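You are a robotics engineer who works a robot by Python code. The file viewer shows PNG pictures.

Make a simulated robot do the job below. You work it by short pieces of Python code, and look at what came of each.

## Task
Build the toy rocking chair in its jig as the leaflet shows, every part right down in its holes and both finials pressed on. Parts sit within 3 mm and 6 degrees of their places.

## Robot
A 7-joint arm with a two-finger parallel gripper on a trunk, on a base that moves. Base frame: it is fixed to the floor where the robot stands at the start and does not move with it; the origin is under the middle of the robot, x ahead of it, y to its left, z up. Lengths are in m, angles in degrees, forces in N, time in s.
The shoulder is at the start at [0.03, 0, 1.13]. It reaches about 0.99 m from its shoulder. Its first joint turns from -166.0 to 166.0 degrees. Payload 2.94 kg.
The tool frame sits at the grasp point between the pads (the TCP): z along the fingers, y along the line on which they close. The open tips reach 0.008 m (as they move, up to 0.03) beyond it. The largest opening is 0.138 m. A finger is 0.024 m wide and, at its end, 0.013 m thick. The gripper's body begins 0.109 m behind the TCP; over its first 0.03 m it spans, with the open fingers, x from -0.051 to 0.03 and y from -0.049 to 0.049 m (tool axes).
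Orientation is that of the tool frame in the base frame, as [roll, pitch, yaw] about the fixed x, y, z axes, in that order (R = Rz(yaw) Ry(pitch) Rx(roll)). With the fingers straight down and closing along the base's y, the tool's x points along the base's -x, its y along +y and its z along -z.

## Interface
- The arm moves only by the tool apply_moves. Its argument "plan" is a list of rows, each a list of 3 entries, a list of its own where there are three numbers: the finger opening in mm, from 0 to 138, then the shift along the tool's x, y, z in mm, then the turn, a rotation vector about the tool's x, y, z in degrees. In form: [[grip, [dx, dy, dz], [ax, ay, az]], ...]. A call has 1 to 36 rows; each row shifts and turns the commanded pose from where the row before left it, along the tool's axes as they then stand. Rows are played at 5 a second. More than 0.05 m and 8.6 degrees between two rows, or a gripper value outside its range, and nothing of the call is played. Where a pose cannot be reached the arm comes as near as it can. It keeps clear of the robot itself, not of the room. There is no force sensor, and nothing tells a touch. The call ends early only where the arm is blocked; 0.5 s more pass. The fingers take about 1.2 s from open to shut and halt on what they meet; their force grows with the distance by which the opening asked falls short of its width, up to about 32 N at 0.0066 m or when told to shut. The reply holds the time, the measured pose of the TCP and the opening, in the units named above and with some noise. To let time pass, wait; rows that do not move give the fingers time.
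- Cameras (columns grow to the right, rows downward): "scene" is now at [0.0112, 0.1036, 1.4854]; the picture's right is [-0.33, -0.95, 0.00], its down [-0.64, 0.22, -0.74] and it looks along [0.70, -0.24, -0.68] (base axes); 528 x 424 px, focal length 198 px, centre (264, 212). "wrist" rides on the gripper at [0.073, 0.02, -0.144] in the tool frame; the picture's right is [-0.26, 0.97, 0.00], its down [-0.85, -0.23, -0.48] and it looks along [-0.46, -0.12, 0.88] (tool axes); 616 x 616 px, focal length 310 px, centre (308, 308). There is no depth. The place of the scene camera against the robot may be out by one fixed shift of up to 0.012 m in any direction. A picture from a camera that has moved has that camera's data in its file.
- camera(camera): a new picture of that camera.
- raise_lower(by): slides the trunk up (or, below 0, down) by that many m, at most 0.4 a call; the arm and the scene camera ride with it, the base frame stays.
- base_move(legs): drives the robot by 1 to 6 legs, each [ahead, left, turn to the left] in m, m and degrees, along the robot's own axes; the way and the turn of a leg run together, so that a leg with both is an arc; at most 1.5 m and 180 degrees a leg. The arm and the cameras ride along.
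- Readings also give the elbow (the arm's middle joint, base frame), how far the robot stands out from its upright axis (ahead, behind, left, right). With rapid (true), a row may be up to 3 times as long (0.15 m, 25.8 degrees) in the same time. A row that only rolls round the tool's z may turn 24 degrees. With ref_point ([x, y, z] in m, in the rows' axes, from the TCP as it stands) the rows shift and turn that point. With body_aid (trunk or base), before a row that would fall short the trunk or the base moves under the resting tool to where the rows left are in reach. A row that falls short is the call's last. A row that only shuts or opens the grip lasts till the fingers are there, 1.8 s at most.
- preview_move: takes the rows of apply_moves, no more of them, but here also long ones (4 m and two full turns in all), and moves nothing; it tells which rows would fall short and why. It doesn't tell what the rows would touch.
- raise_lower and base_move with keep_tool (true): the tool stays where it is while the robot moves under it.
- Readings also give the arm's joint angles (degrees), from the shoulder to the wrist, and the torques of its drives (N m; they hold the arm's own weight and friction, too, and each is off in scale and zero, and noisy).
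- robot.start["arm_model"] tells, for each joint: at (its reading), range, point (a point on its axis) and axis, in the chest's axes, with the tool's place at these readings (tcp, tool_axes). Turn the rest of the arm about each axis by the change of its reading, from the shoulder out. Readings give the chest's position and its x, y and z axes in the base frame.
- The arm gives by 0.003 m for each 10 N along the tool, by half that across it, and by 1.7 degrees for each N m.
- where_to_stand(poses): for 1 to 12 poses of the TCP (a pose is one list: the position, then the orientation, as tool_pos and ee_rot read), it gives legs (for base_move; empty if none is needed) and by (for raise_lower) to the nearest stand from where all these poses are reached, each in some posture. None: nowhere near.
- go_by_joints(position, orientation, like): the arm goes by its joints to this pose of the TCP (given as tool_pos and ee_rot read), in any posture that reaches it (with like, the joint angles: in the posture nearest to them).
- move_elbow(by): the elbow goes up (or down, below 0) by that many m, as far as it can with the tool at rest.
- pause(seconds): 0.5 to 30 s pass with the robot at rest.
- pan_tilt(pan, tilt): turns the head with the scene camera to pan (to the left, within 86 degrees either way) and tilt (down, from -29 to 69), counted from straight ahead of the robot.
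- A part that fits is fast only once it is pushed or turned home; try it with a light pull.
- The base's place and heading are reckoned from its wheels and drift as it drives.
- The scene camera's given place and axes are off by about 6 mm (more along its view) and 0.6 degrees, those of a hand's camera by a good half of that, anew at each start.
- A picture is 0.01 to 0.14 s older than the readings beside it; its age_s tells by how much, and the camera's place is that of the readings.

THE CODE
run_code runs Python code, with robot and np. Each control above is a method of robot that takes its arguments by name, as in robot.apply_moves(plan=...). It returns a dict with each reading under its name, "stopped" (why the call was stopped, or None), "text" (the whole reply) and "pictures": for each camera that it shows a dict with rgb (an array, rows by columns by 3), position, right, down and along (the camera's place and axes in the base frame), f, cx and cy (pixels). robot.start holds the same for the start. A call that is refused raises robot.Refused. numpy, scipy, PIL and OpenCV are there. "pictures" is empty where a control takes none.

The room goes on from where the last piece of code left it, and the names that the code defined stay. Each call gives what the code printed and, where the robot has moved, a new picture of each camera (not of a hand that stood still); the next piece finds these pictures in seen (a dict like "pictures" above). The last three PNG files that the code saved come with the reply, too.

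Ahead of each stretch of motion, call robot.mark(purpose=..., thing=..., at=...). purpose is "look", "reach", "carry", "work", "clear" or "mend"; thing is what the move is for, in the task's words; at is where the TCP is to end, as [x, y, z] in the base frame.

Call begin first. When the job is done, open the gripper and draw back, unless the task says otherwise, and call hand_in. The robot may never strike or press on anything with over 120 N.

Request:
begin()

```text
The code runs in /workdir/runs/start0.
time: 0.0
tool_pos: [0.3115, -0.2816, 1.0944]
ee_rot: [180.0, 0.0, -179.9]
finger_gap: 0.138
joint angles: [36.8, 5.3, -8.9, 110.2, 0.9, 64.6, -46.0]
joint torques: [-0.06, -9.95, -0.37, -6.9, -0.01, -0.03, 0.05]
elbow: [0.0776, -0.0449, 1.4857]
trunk travel left (down, up): [-0.35, 0.104]
robot x, y, heading: [0.0011, -0.0037, 0.1]
stands out: [0.361, 0.283, 0.283, 0.375]
chest position: [0.0007, 0.0003, 1.1297]
chest axes: [[1.0, 0.0, 0.0], [0.0, 1.0, 0.0], [0.0, 0.0, 1.0]]
head pan, tilt: [-19.0, 42.5]
at 0 s; pictures: scene, wrist
```

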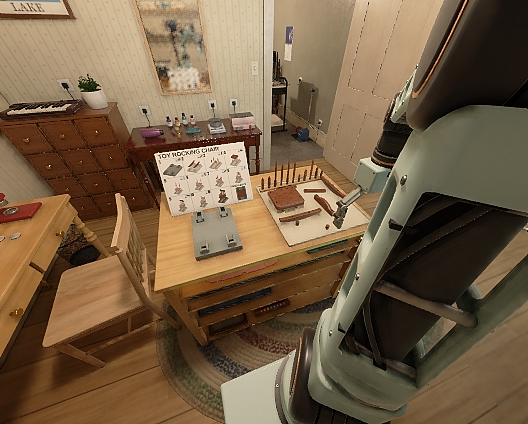

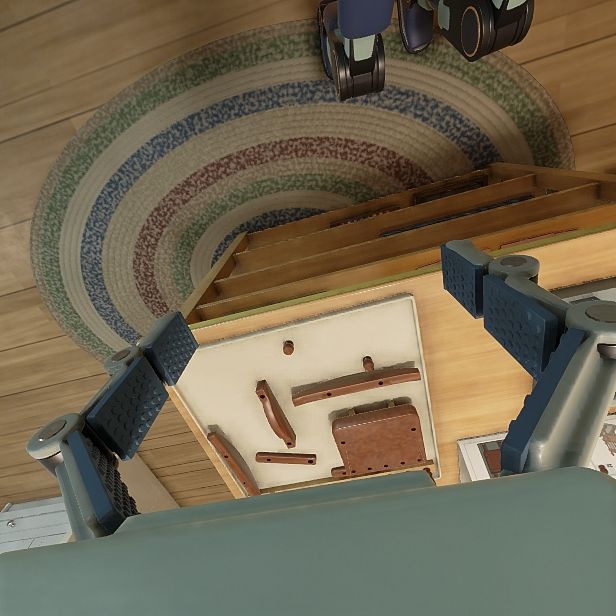

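```python
import numpy as np, cv2
from PIL import Image
s=robot.start
print({k:v for k,v in s.items() if k not in('pictures','text')})
for k,p in s['pictures'].items():
    print(k,{a:b for a,b in p.items() if a!='rgb'})
im=s['pictures']['scene']['rgb']
Image.fromarray(im[130:290,140:380]).resize((1440,960),Image.LANCZOS).save('a.png')
im=s['pictures']['wrist']['rgb']
Image.fromarray(im[270:520,160:480]).resize((1280,1000),Image.LANCZOS).save('b.png')
```

```text
{'stopped': None, 'time': 0.0, 'tool_pos': [0.3115, -0.2816, 1.0944], 'ee_rot': [180.0, 0.0, -179.9], 'finger_gap': 0.138, 'joint angles': [36.8, 5.3, -8.9, 110.2, 0.9, 64.6, -46.0], 'joint torques': [-0.06, -9.95, -0.37, -6.9, -0.01, -0.03, 0.05], 'elbow': [0.0776, -0.0449, 1.4857], 'trunk travel left (down, up)': [-0.35, 0.104], 'robot x, y, heading': [0.0011, -0.0037, 0.1], 'stands out': [0.361, 0.283, 0.283, 0.375], 'chest position': [0.0007, 0.0003, 1.1297], 'chest axes': [[1.0, 0.0, 0.0], [0.0, 1.0, 0.0], [0.0, 0.0, 1.0]], 'head pan, tilt': [-19.0, 42.5], 'arm_model': {'at': [36.83, 5.29, -8.86, 110.16, 0.91, 64.61, -46.05], 'range': [[-164.0, 164.0], [-84.0, 118.0], [-147.0, 147.0], [2.0, 147.0], [-164.0, 164.0], [-115.0, 115.0], [-172.0, 172.0]], 'point': [[0.03, 0.0, -0.14], [0.03, 0.0, 0.0], [0.038, -0.006, 0.1075], [0.0804, -0.0443, 0.3553], [0.1612, -0.1273, 0.3382], [0.3104, -0.2821, 0.2362], [0.3104, -0.2821, 0.1662]], 'axis': [[0.0, 0.0, -1.0], [0.5995, 0.8004, 0.0], [0.0739, -0.0553, 0.9957], [0.7151, 0.6988, -0.0142], [0.627, -0.6504, -0.4288], [0.7199, 0.694, 0.0001], [0.0001, 0.0, -1.0]], 'slides': [False, False, False, False, False, False, False], 'tcp': [0.3104, -0.2821, -0.0358], 'tool_axes': [[-1.0, 0.0, -0.0001], [0.0, 1.0, 0.0], [0.0001, 0.0, -1.0]]}}
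scene {'position': array([0.0112, 0.1036, 1.4854]), 'right': array([-0.3256, -0.9455,  0.    ]), 'down': array([-0.6384,  0.2199, -0.7376]), 'along': array([ 0.6974, -0.2402, -0.6752]), 'f': 197.9, 'cx': 264.0, 'cy': 212.0, 'age_s': 0.021}
wrist {'position': array([ 0.2379, -0.2617,  1.2384]), 'right': array([ 2.624e-01,  9.650e-01, -9.000e-04]), 'down': array([ 0.8483, -0.2302,  0.4768]), 'along': array([ 0.4599, -0.1258, -0.8791]), 'f': 309.7, 'cx': 308.0, 'cy': 308.0, 'age_s': 0.034}
at 0 s; pictures: a.png, b.png
```

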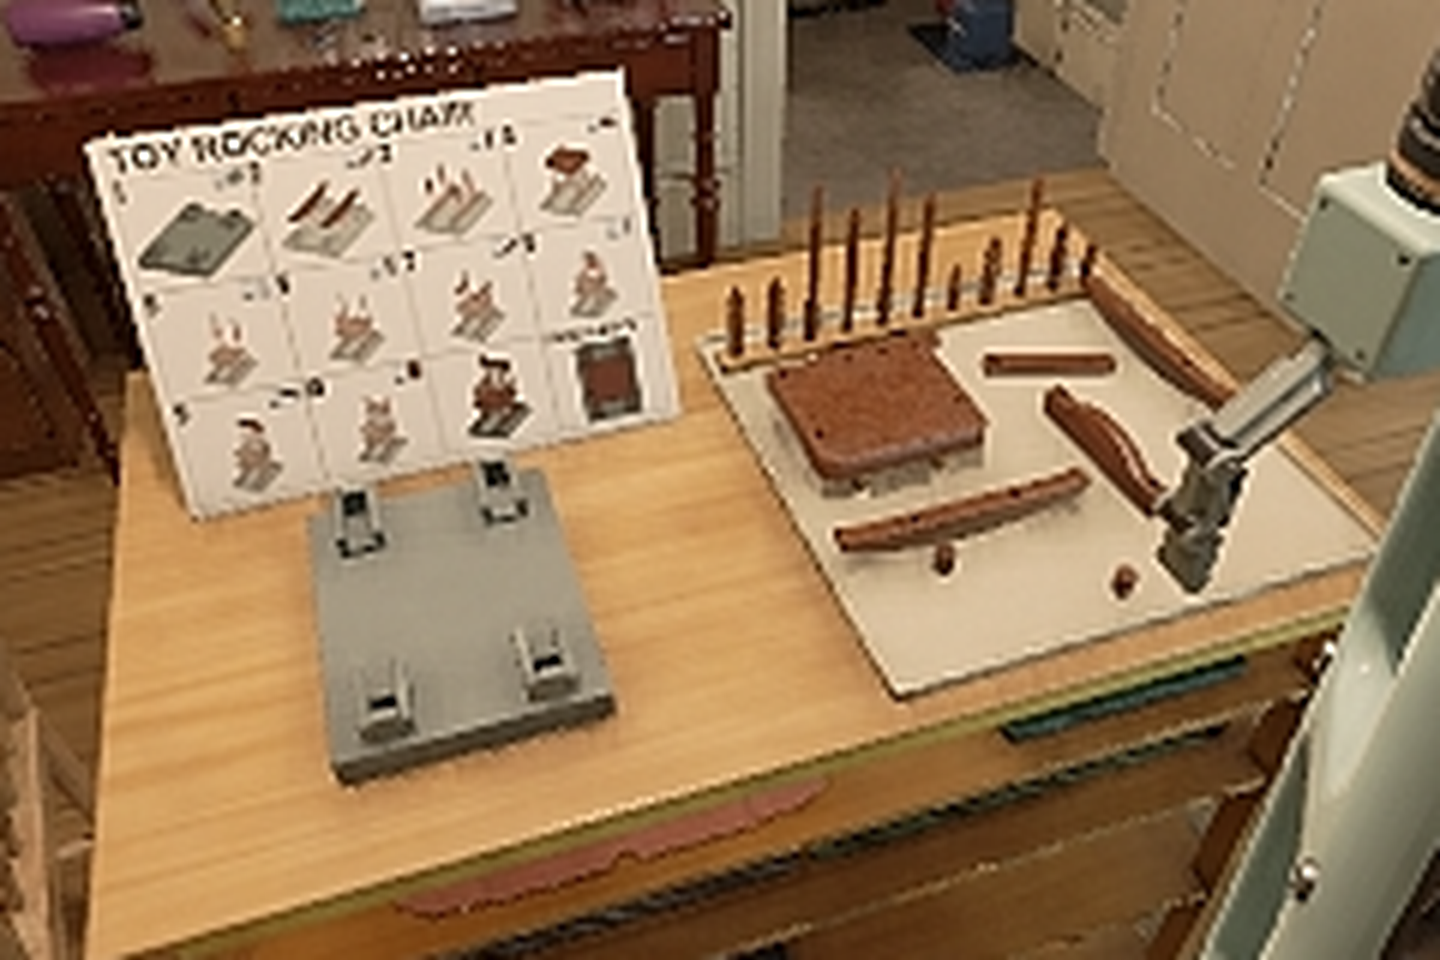

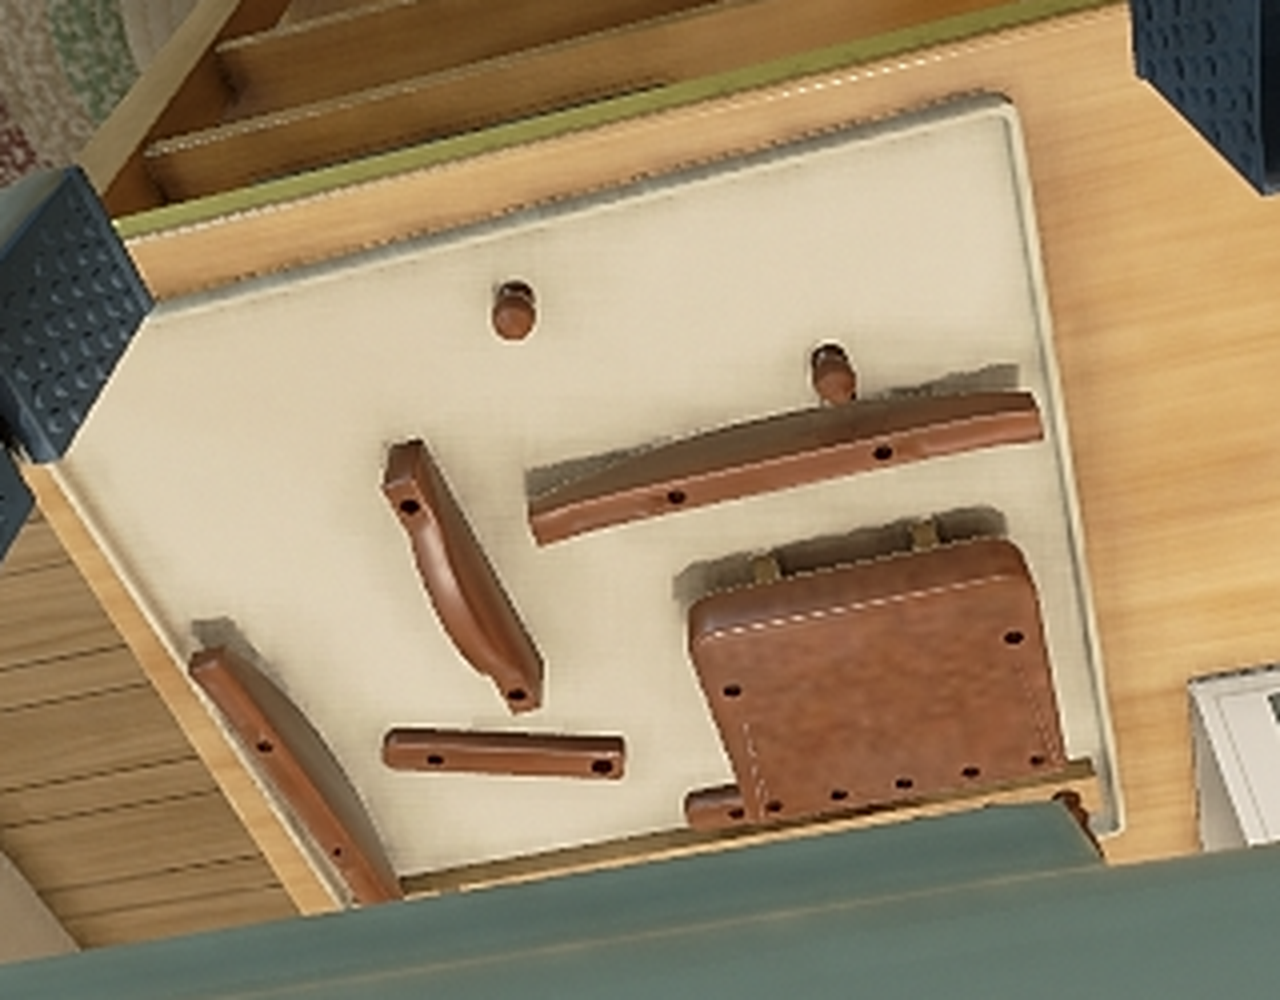

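```python
from scipy.spatial.transform import Rotation as Rot
np.set_printoptions(precision=4,suppress=True,linewidth=160)
def ray(p,u,v):
    d=np.array(p['right'])*(u-p['cx'])/p['f']+np.array(p['down'])*(v-p['cy'])/p['f']+np.array(p['along'])
    return np.array(p['position'],float),d/np.linalg.norm(d)
def onz(p,u,v,z):
    o,d=ray(p,u,v); return o+d*(z-o[2])/d[2]
def proj(p,X):
    X=np.asarray(X,float)-p['position']
    z=X@p['along']
    return np.stack([p['cx']+p['f']*(X@p['right'])/z,p['cy']+p['f']*(X@p['down'])/z],-1)
def tri(obs):
    A=np.zeros((3,3));b=np.zeros(3)
    for p,u,v in obs:
        o,d=ray(p,u,v);M=np.eye(3)-np.outer(d,d);A+=M;b+=M@o
    X=np.linalg.solve(A,b)
    return X,[np.round(proj(p,X)-[u,v],1) for p,u,v in obs]
S0=s['pictures']['scene'];W0=s['pictures']['wrist']
def sa(x,y): return (S0,140+x/6-.5,130+y/6-.5)
def wb(x,y): return (W0,160+x/4-.5,270+y/4-.5)
print('fin1',tri([sa(1125,580),wb(515,312)]))
print('fin2',tri([sa(944,558),wb(833,375)]))
print('tray corner',tri([sa(897,697),wb(1010,97)]))
print('seat hole',tri([sa(820,434),wb(1014,637)]))
print('rocker hole',tri([sa(915,519),wb(883,453)]))
print('rocker hole',tri([sa(1015,493),wb(676,497)]))
for z in (0.75,):
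    for n,q in dict(jig_fl=(338,770),jig_fr=(615,700),jig_bl=(310,520),jig_br=(545,468),leaf_bl=(195,520),leaf_br=(680,415),tab_fl=(88,957),tab_bl=(128,375),tab_br=(1060,210),tray_fr=(1375,555),tray_bl=(698,345)).items():
        print(n,onz(*sa(*q),z))
```

```text
fin1 (array([ 0.5083, -0.3696,  0.8309]), [array([-0.4, -0.7]), array([-0.8, -2.1])])
fin2 (array([ 0.5758, -0.2519,  0.8283]), [array([-0.2, -0.6]), array([-0.5, -1.8])])
tray corner (array([ 0.4716, -0.1652,  0.8179]), [array([-0.3, -0.7]), array([-0.9, -2. ])])
seat hole (array([ 0.7107, -0.201 ,  0.8617]), [array([-0. , -0.6]), array([-0.2, -1.9])])
rocker hole (array([ 0.6056, -0.2393,  0.8471]), [array([-0.1, -0.6]), array([-0.4, -1.8])])
rocker hole (array([ 0.6057, -0.3269,  0.8485]), [array([-0.1, -0.6]), array([-0.3, -1.8])])
jig_fl [0.5864 0.2222 0.75  ]
jig_fr [0.5824 0.0146 0.75  ]
jig_bl [0.867  0.2233 0.75  ]
jig_br [0.8682 0.0094 0.75  ]
leaf_bl [0.9005 0.3208 0.75  ]
leaf_br [ 0.9033 -0.1335  0.75  ]
tab_fl [0.4925 0.3865 0.75  ]
tab_bl [1.1518 0.3858 0.75  ]
tab_br [ 1.1402 -0.6968  0.75  ]
tray_fr [ 0.52  -0.649  0.75 ]
tray_bl [ 1.0113 -0.1857  0.75  ]
at 0 s; pictures: none, as the robot has not moved
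```

```python
for z in (0.815,):
    for n,q in dict(jig_fl=(338,785),jig_fr=(615,715),leaf_bl=(195,520),leaf_br=(680,415),tab_fl=(88,957),tab_f2=(1340,605),tab_bl=(128,375),tab_br=(1060,210),tray_fr=(1375,555),tray_bl=(698,345),rack_l=(722,372),rack_r=(1100,288)).items():
        print(n,onz(*sa(*q),z))
print(onz(*wb(130,240),.815),onz(*wb(1120,25),.815))
print(onz(W0,245,232,0),onz(W0,494,163,0),onz(W0,358,98,0.05))
# leaflet top corners assuming same y
for q,y in (((88,140),0.30),((622,68),-0.11)):
    o,d=ray(*sa(*q)); print(o+d*(y-o[1])/d[1])
AM=s['arm_model']
def fk(q):
    R=np.eye(3);t=np.zeros(3);pts=[]
    for i in range(7):
        a=np.array(AM['axis'][i]);a=a/np.linalg.norm(a);p=np.array(AM['point'][i])
        pts.append(R@p+t)
        Ri=Rot.from_rotvec(a*np.radians(q[i]-AM['at'][i])).as_matrix()
        t=t+R@(p-Ri@p);R=R@Ri
    return R@np.array(AM['tcp'])+t,R@np.array(AM['tool_axes']).T,pts
for q in ([0]*7,[0,90,0,2,0,0,0]):
    print(fk(q))
print(s['text'])
help(robot.apply_moves)
print([a for a in dir(robot) if not a.startswith('_')])
Image.fromarray(S0['rgb']).resize((1584,1272),Image.LANCZOS).save('a.png')
```

```text
jig_fl [0.5235 0.2127 0.815 ]
jig_fr [0.5193 0.0257 0.815 ]
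leaf_bl [0.8219 0.3016 0.815 ]
leaf_br [ 0.8244 -0.1125  0.815 ]
tab_fl [0.4499 0.3615 0.815 ]
tab_f2 [ 0.4401 -0.5204  0.815 ]
tab_bl [1.051  0.3608 0.815 ]
tab_br [ 1.0404 -0.6261  0.815 ]
tray_fr [ 0.475  -0.5825  0.815 ]
tray_bl [ 0.9229 -0.1601  0.815 ]
rack_l [ 0.8737 -0.1685  0.815 ]
rack_r [ 0.8843 -0.5828  0.815 ]
[ 0.4484 -0.5137  0.815 ] [ 0.458  -0.1214  0.815 ]
[ 0.4845 -0.592   0.    ] [0.4853 0.3688 0.    ] [ 0.1658 -0.0778  0.05  ]
[0.9707 0.3    1.0773]
[ 0.9456 -0.11    1.0869]
(array([ 0.0301, -0.    ,  0.9819]), array([[ 1.    ,  0.0002,  0.    ],
       [-0.0002,  1.    , -0.0001],
       [-0.    ,  0.0001,  1.    ]]), [array([ 0.03,  0.  , -0.14]), array([0.03, 0.  , 0.  ]), array([ 0.03 , -0.   ,  0.108]), array([0.0643, 0.    , 0.36  ]), array([0.03  , 0.    , 0.4719]), array([0.03  , 0.    , 0.7099]), array([ 0.03  , -0.    ,  0.7799])])
(array([ 1.0127, -0.0001, -0.0218]), array([[-0.0349,  0.0001,  0.9994],
       [-0.0001,  1.    , -0.0001],
       [-0.9994, -0.0001, -0.0349]]), [array([ 0.03,  0.  , -0.14]), array([0.03, 0.  , 0.  ]), array([ 0.138, -0.   , -0.   ]), array([ 0.39  ,  0.    , -0.0343]), array([ 0.5031,  0.    , -0.004 ]), array([ 0.7409, -0.    , -0.0123]), array([ 0.8108, -0.    , -0.0147])])
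time: 0.0
tool_pos: [0.3115, -0.2816, 1.0944]
ee_rot: [180.0, 0.0, -179.9]
finger_gap: 0.138
joint angles: [36.8, 5.3, -8.9, 110.2, 0.9, 64.6, -46.0]
joint torques: [-0.06, -9.95, -0.37, -6.9, -0.01, -0.03, 0.05]
elbow: [0.0776, -0.0449, 1.4857]
trunk travel left (down, up): [-0.35, 0.104]
robot x, y, heading: [0.0011, -0.0037, 0.1]
stands out: [0.361, 0.283, 0.283, 0.375]
chest position: [0.0007, 0.0003, 1.1297]
chest axes: [[1.0, 0.0, 0.0], [0.0, 1.0, 0.0], [0.0, 0.0, 1.0]]
head pan, tilt: [-19.0, 42.5]
Help on function call in module __main__:

call(**given)

['Refused', 'start']
at 0 s; pictures: a.png
```

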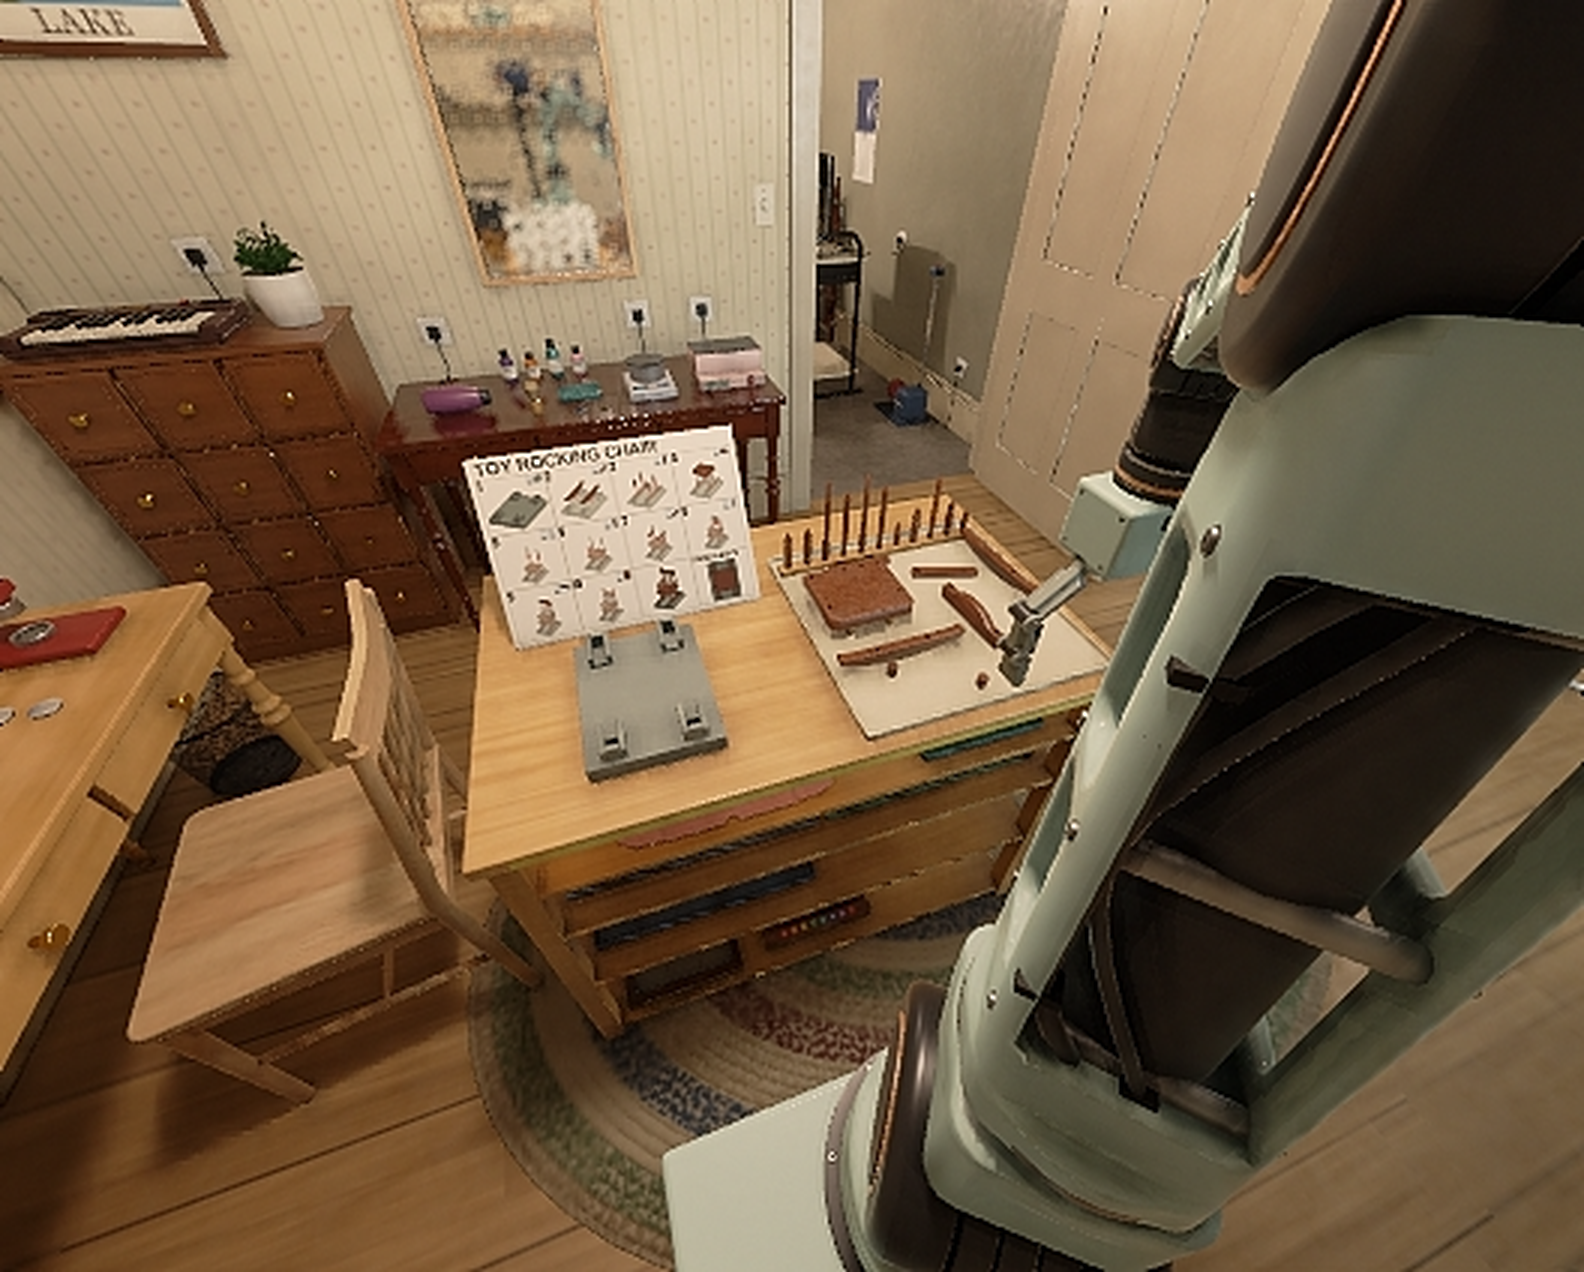

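```python
rs=[robot.camera(camera='wrist') for i in range(6)]
for r in rs: print(r['time'],r['tool_pos'],r['ee_rot'],r['finger_gap'],r['pictures']['wrist']['position'],r['pictures']['wrist']['along'],r['robot x, y, heading'],r['chest position'])
print(rs[0].keys())
def Rt(yaw=0,tilt=0,roll=0):
    # fingers down, tilted forward by tilt, heading yaw
    return Rot.from_euler('z',yaw,degrees=True).as_matrix()@Rot.from_euler('y',-tilt,degrees=True).as_matrix()@np.diag([-1.,1,-1])@Rot.from_euler('z',roll,degrees=True).as_matrix()
def eul(R): return Rot.from_matrix(R).as_euler('xyz',degrees=True)
def P6(p,R): return [float(x) for x in list(p)+list(eul(R))]
poses=[P6((.88,-.57,.87),Rt(0,35)),P6((.88,-.19,.87),Rt(0,35)),P6((.88,-.5,1.05),Rt(0,35)),P6((.66,.17,.85),Rt(0,0)),P6((.72,.17,1.12),Rt(0,0)),P6((.75,-.56,.85),Rt(0,0)),P6((.5,-.37,.83),Rt(0,0)),P6((.83,-.33,.83),Rt(0,0))]
r=robot.where_to_stand(poses=poses);print(r['text'])
```

```text
Traceback (most recent call last):
  File "code4", line 3, in <module>
    for r in rs: print(r['time'],r['tool_pos'],r['ee_rot'],r['finger_gap'],r['pictures']['wrist']['position'],r['pictures']['wrist']['along'],r['robot x, y, heading'],r['chest position'])
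                       ~^^^^^^^^
KeyError: 'time'
at 0 s; pictures: none, as the robot has not moved
```

```python
print(rs[0].keys(),rs[0]['text'])
for r in rs: 
    p=r['pictures']['wrist'];print(p['position'],p['along'],p['right'],p['age_s'])
print(np.std(np.array([r['pictures']['wrist']['rgb'] for r in rs],float),0).mean())
def Rt(yaw=0,tilt=0,roll=0):
    # fingers down, tilted forward by tilt, heading yaw
    return Rot.from_euler('z',yaw,degrees=True).as_matrix()@Rot.from_euler('y',-tilt,degrees=True).as_matrix()@np.diag([-1.,1,-1])@Rot.from_euler('z',roll,degrees=True).as_matrix()
def eul(R): return Rot.from_matrix(R).as_euler('xyz',degrees=True)
def P6(p,R): return [float(x) for x in list(p)+list(eul(R))]
print(Rt(0,35))
poses=[P6((.88,-.57,.87),Rt(0,35)),P6((.88,-.19,.87),Rt(0,35)),P6((.88,-.5,1.05),Rt(0,35)),P6((.66,.17,.85),Rt(0,0)),P6((.72,.17,1.12),Rt(0,0)),P6((.75,-.56,.85),Rt(0,0)),P6((.5,-.37,.83),Rt(0,0)),P6((.83,-.33,.83),Rt(0,0))]
r=robot.where_to_stand(poses=poses);print(r['text'])
```

```text
dict_keys(['stopped', 'text', 'taken', 'pictures']) taken
[ 0.2379 -0.2617  1.2384] [ 0.4599 -0.1258 -0.8791] [ 0.2624  0.965  -0.0009] 0.034
[ 0.2379 -0.2617  1.2384] [ 0.4599 -0.1258 -0.8791] [ 0.2624  0.965  -0.0009] 0.034
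[ 0.2379 -0.2617  1.2384] [ 0.4599 -0.1258 -0.8791] [ 0.2624  0.965  -0.0009] 0.034
[ 0.2379 -0.2617  1.2384] [ 0.4599 -0.1258 -0.8791] [ 0.2624  0.965  -0.0009] 0.034
[ 0.2379 -0.2617  1.2384] [ 0.4599 -0.1258 -0.8791] [ 0.2624  0.965  -0.0009] 0.034
[ 0.2379 -0.2617  1.2384] [ 0.4599 -0.1258 -0.8791] [ 0.2624  0.965  -0.0009] 0.034
5.458646031801653
[[-0.8192  0.      0.5736]
 [ 0.      1.      0.    ]
 [-0.5736  0.     -0.8192]]
legs: None
by: None
at 0 s; pictures: scene, wrist
```

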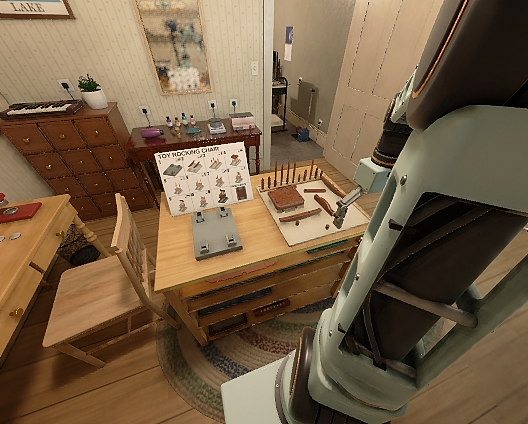

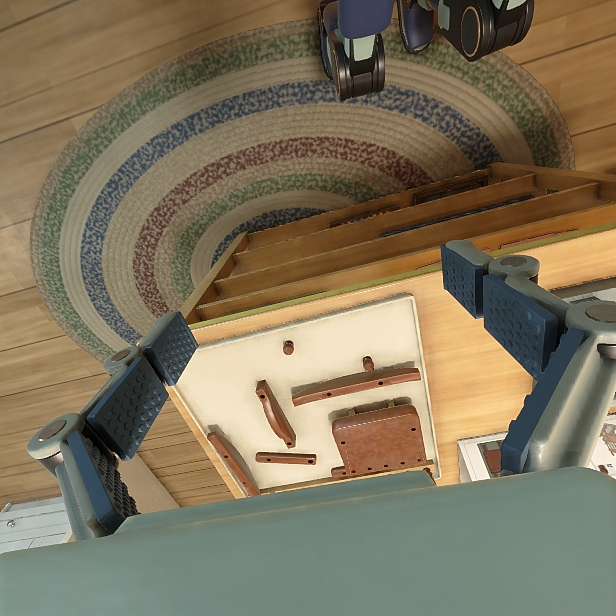

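```python
for i,p in enumerate(poses):
    r=robot.where_to_stand(poses=[p]);print(i,np.round(p[:3],2),r['text'].replace('\n',' '))
for idx in ([0,1],[0,3],[1,3,4],[0,1,2,5,6],[5,3]):
    r=robot.where_to_stand(poses=[poses[i] for i in idx]);print(idx,r['text'].replace('\n',' '))
def wristd(p,R,b,zs=1.13):
    w=np.array(p)-0.272*R[:,2]; return np.linalg.norm(w-[b[0]+.03,b[1],zs])
for b in ((.15,-.2),(.18,-.2),(.2,-.2)):
    print(b,[round(wristd(p[:3],Rot.from_euler('xyz',p[3:],degrees=True).as_matrix(),b),3) for p in poses])
A=np.mean([r_['pictures']['wrist']['rgb'] for r_ in rs],0).astype(np.uint8)
Image.fromarray(A[0:200,250:616]).resize((1464,800),Image.LANCZOS).save('a.png')
```

```text
0 [ 0.88 -0.57  0.87] legs: [[0.15, -0.45, 0.0]] by: 0.0
1 [ 0.88 -0.19  0.87] legs: [[0.15, -0.075, 0.0]] by: 0.0
2 [ 0.88 -0.5   1.05] legs: [[0.15, -0.375, 0.0]] by: 0.0
3 [0.66 0.17 0.85] legs: [[0.075, 0.075, 0.0]] by: 0.0
4 [0.72 0.17 1.12] legs: [[0.15, 0.075, 0.0]] by: 0.1
5 [ 0.75 -0.56  0.85] legs: [[0.15, -0.525, 0.0]] by: 0.0
6 [ 0.5  -0.37  0.83] legs: [[0.075, 0.0, 0.0]] by: 0.0
7 [ 0.83 -0.33  0.83] legs: [[0.15, -0.3, 0.0]] by: 0.0
[0, 1] legs: [[0.15, -0.375, 0.0]] by: 0.0
[0, 3] legs: [[0.15, -0.225, 0.0]] by: 0.0
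[1, 3, 4] legs: [[0.15, 0.0, 0.0]] by: 0.1
[0, 1, 2, 5, 6] legs: [[0.15, -0.375, 0.0]] by: 0.0
[5, 3] legs: [[0.15, -0.225, 0.0]] by: 0.0
(0.15, -0.2) [np.float64(0.659), np.float64(0.545), np.float64(0.637), np.float64(0.606), np.float64(0.705), np.float64(0.674), np.float64(0.363), np.float64(0.663)]
(0.18, -0.2) [np.float64(0.634), np.float64(0.515), np.float64(0.612), np.float64(0.583), np.float64(0.682), np.float64(0.649), np.float64(0.337), np.float64(0.634)]
(0.2, -0.2) [np.float64(0.618), np.float64(0.495), np.float64(0.595), np.float64(0.567), np.float64(0.668), np.float64(0.633), np.float64(0.32), np.float64(0.615)]
at 0 s; pictures: scene, wrist, a.png
```

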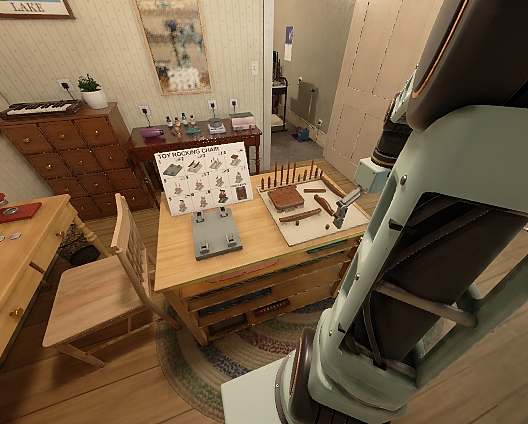

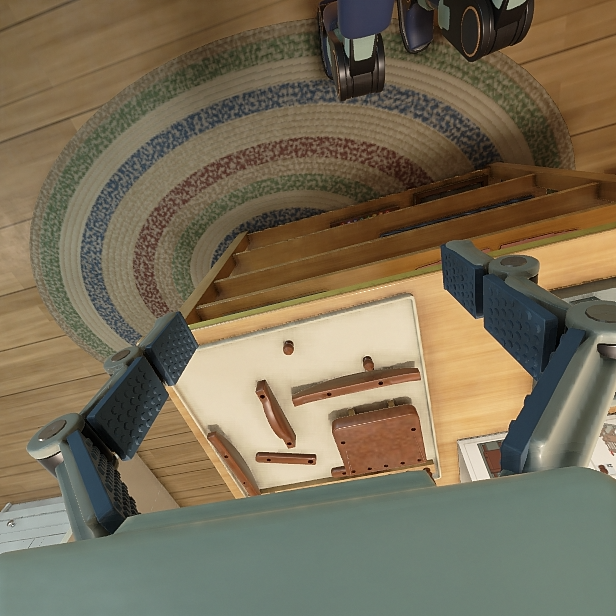

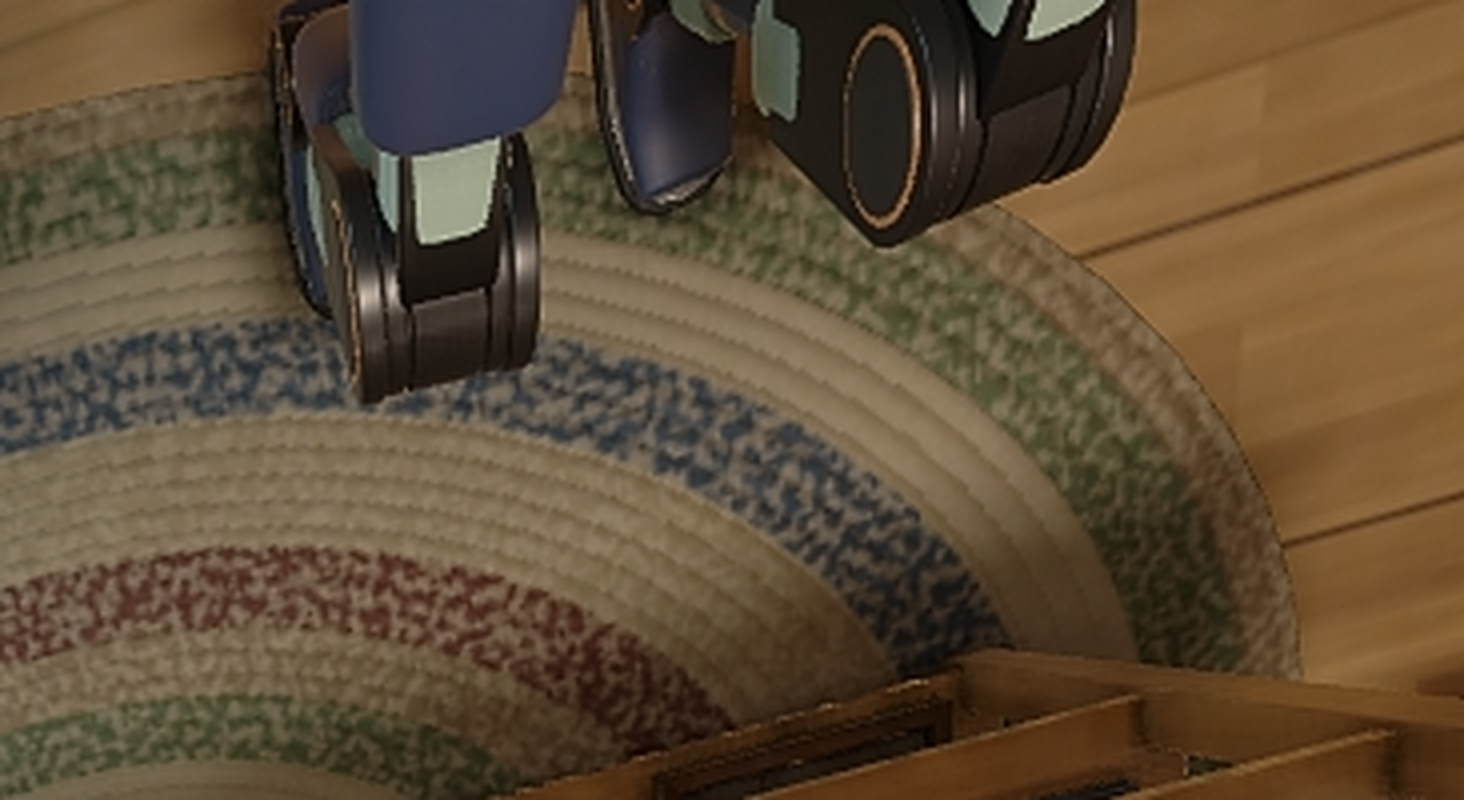

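```python
import pickle,time
from scipy.spatial.transform import Slerp
LOG=[];PICS={'S0':S0,'W0':W0}
def meas(r): return np.array(r['tool_pos'],float),Rot.from_euler('xyz',r['ee_rot'],degrees=True).as_matrix()
class St: pass
st=St(); st.p,st.R=np.array([.3111,-.2818,1.094]),Rt(0,0); st.g=138.; st.last=s
def rv(R): return Rot.from_matrix(R).as_rotvec(degrees=True)
def mkpath(wps,v=0.046,w=8.0,blend=0.04,acc=0.34,vend=None,start=None):
    """wps: list of (p,R,grip[,speed]); returns list of (p,R,g) per row"""
    p0,R0,g0=start or (st.p,st.R,st.g)
    P=[np.array(p0,float)];Rs=[R0];G=[g0];V=[]
    for x in wps:
        P.append(np.array(x[0],float));Rs.append(Rs[-1] if x[1] is None else x[1]);G.append(G[-1] if x[2] is None else x[2]);V.append(x[3] if len(x)>3 else v)
    n=len(V)
    def at(i,t):
        return (P[i]+(P[i+1]-P[i])*t, Rs[i]@Rot.from_rotvec(rv(Rs[i].T@Rs[i+1])*t,degrees=True).as_matrix(), G[i]+(G[i+1]-G[i])*t)
    def mix(a,b,t): return (a[0]+(b[0]-a[0])*t, a[1]@Rot.from_rotvec(rv(a[1].T@b[1])*t,degrees=True).as_matrix(), a[2]+(b[2]-a[2])*t)
    L=[max(np.linalg.norm(P[i+1]-P[i]),1e-6) for i in range(n)]
    bl=blend if hasattr(blend,'__len__') else [blend]*(n-1)
    D=[];SP=[]
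    for i in range(n):
        t0=0 if i==0 else min(bl[i-1]/L[i],.5); t1=1 if i==n-1 else 1-min(bl[i]/L[i],.5)
        for t in np.linspace(t0,t1,40): D.append(at(i,t));SP.append(V[i])
        if i<n-1:
            a=at(i,t1);b=at(i,1);c=at(i+1,min(bl[i]/L[i+1],.5))
            for t in np.linspace(0,1,20)[1:-1]: D.append(mix(mix(a,b,t),mix(b,c,t),t));SP.append(V[i]+(V[i+1]-V[i])*t)
    ds=np.array([max(np.linalg.norm(D[k+1][0]-D[k][0])/v,np.linalg.norm(rv(D[k][1].T@D[k+1][1]))/w,1e-9) for k in range(len(D)-1)])
    vm=np.minimum(np.array(SP)/v,1.);vm[0]=min(vm[0],.2);vm[-1]=min(vm[-1],.15)
    for k in range(len(ds)): vm[k+1]=min(vm[k+1],np.sqrt(vm[k]**2+2*acc*ds[k]))
    for k in range(len(ds)-1,-1,-1): vm[k]=min(vm[k],np.sqrt(vm[k+1]**2+2*acc*ds[k]))
    T=np.r_[0,np.cumsum(ds/((vm[1:]+vm[:-1])/2))]
    N=max(1,int(np.ceil(T[-1])));out=[]
    for t in np.linspace(0,T[-1],N+1)[1:]:
        k=min(np.searchsorted(T,t,side='right')-1,len(ds)-1)
        out.append(mix(D[k],D[k+1],min(1,(t-T[k])/(T[k+1]-T[k]))))
    return out
def torows(path):
    p,R=st.p,st.R;rows=[]
    for q,Q,g in path:
        rows.append([float(np.clip(round(g,2),0,138)),[float(x) for x in np.round(R.T@(q-p)*1000,4)],[float(x) for x in np.round(rv(R.T@Q),4)]]);p,R=q,Q
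    return rows
def show(r):
    p,R=meas(r)
    print('t',r['time'],'pos',p,'err mm',np.round((p-st.p)*1000,1),'rot err',np.round(rv(R@st.R.T),2),'gap',r['finger_gap'],'stop',r['stopped'],'q',r['joint angles'],'tq',r['joint torques'])
def play(path,quiet=False):
    while path:
        ch=path[:36];path=path[36:]
        r=robot.apply_moves(plan=torows(ch))
        st.p,st.R,st.g=ch[-1];st.last=r
        LOG.append((st.p.copy(),st.R.copy(),st.g,{k:v for k,v in r.items() if k!='pictures'}))
        if r['stopped']:
            print('STOPPED',r['text']);break
    if not quiet: show(r)
    return r
def go(wps,**k): return play(mkpath(wps,**k))
def prev(wps,**k):
    path=mkpath(wps,**k);print(len(path),'rows');print(robot.preview_move(plan=torows(path[:36]))['text'])
def snap(name,cam='wrist',n=6):
    ps=[robot.camera(camera=cam)['pictures'][cam] for i in range(n)]
    p=dict(ps[-1]);p['rgb']=np.mean([q['rgb'] for q in ps],0).astype(np.float32)
    p['cmd']=(st.p.copy(),st.R.copy());p['meas']=meas(st.last);p['gap']=st.last['finger_gap'];p['q']=st.last['joint angles']
    PICS[name]=p;return p
def crop(p,x0,y0,x1,y1,k,fn='a.png',gam=1.,rot=False):
    a=np.clip(p['rgb'][y0:y1,x0:x1],0,255)/255.
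    a=cv2.resize((a**gam).astype(np.float32),None,fx=k,fy=k,interpolation=cv2.INTER_CUBIC)
    a=(np.clip(a,0,1)*255).astype(np.uint8)
    if rot: a=a[::-1,::-1]
    Image.fromarray(a).save(fn)
def mark(purpose,thing,at): robot.mark(purpose=purpose,thing=thing,at=[float(x) for x in at])
snap('W0');snap('S0','scene',12)
mark('reach','toy rocking chair parts and jig',(.471,-.462,1.094))
r=robot.base_move(legs=[[0.16,-0.18,0]]);print(r['text']);st.last=r
st.p,st.R=meas(r)
```

```text
time: 2.3
tool_pos: [0.4706, -0.4688, 1.0941]
ee_rot: [-180.0, 0.0, 179.4]
finger_gap: 0.138
joint angles: [36.8, 5.3, -8.9, 110.1, 0.9, 64.6, -46.1]
joint torques: [-0.21, -10.29, -0.3, -6.63, -0.03, -0.12, 0.1]
elbow: [0.2427, -0.2285, 1.4853]
trunk travel left (down, up): [-0.35, 0.104]
robot x, y, heading: [0.1668, -0.1828, -0.5]
stands out: [0.361, 0.283, 0.283, 0.375]
chest position: [0.1617, -0.1832, 1.1296]
chest axes: [[1.0, -0.0085, 0.0001], [0.0085, 1.0, -0.0002], [-0.0001, 0.0002, 1.0]]
head pan, tilt: [-19.0, 42.5]
at 2 s; pictures: scene, wrist
```

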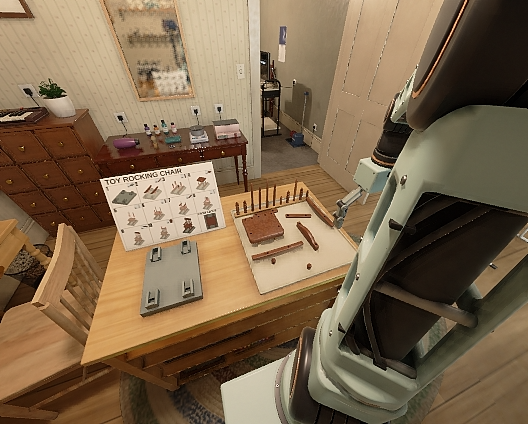

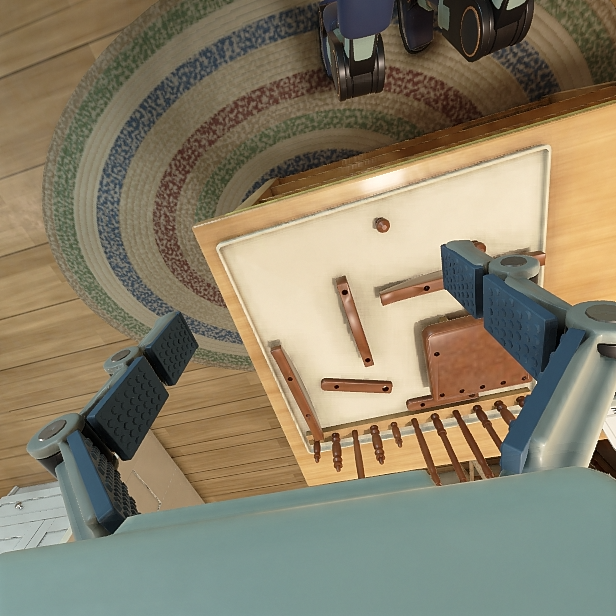

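```python
W1=snap('W1',n=8);S1=snap('S1','scene',16)
crop(W1,260,260,560,500,5,'a.png',rot=True)
crop(S1,90,155,235,325,7,'b.png')
crop(S1,225,170,365,300,8,'c.png')
print({k:v for k,v in W1.items() if k!='rgb'})
```

```text
{'position': array([ 0.3984, -0.4482,  1.2393]), 'right': array([ 0.2691,  0.9631, -0.0004]), 'down': array([ 0.8466, -0.2363,  0.4768]), 'along': array([ 0.4592, -0.1286, -0.879 ]), 'f': 309.7, 'cx': 308.0, 'cy': 308.0, 'age_s': 0.019, 'cmd': (array([ 0.4706, -0.4688,  1.0941]), array([[-0.9999,  0.0105, -0.    ],
       [ 0.0105,  0.9999, -0.    ],
       [ 0.    , -0.    , -1.    ]])), 'meas': (array([ 0.4706, -0.4688,  1.0941]), array([[-0.9999,  0.0105, -0.    ],
       [ 0.0105,  0.9999, -0.    ],
       [ 0.    , -0.    , -1.    ]])), 'gap': 0.138, 'q': [36.8, 5.3, -8.9, 110.1, 0.9, 64.6, -46.1]}
at 2 s; pictures: a.png, b.png, c.png
```

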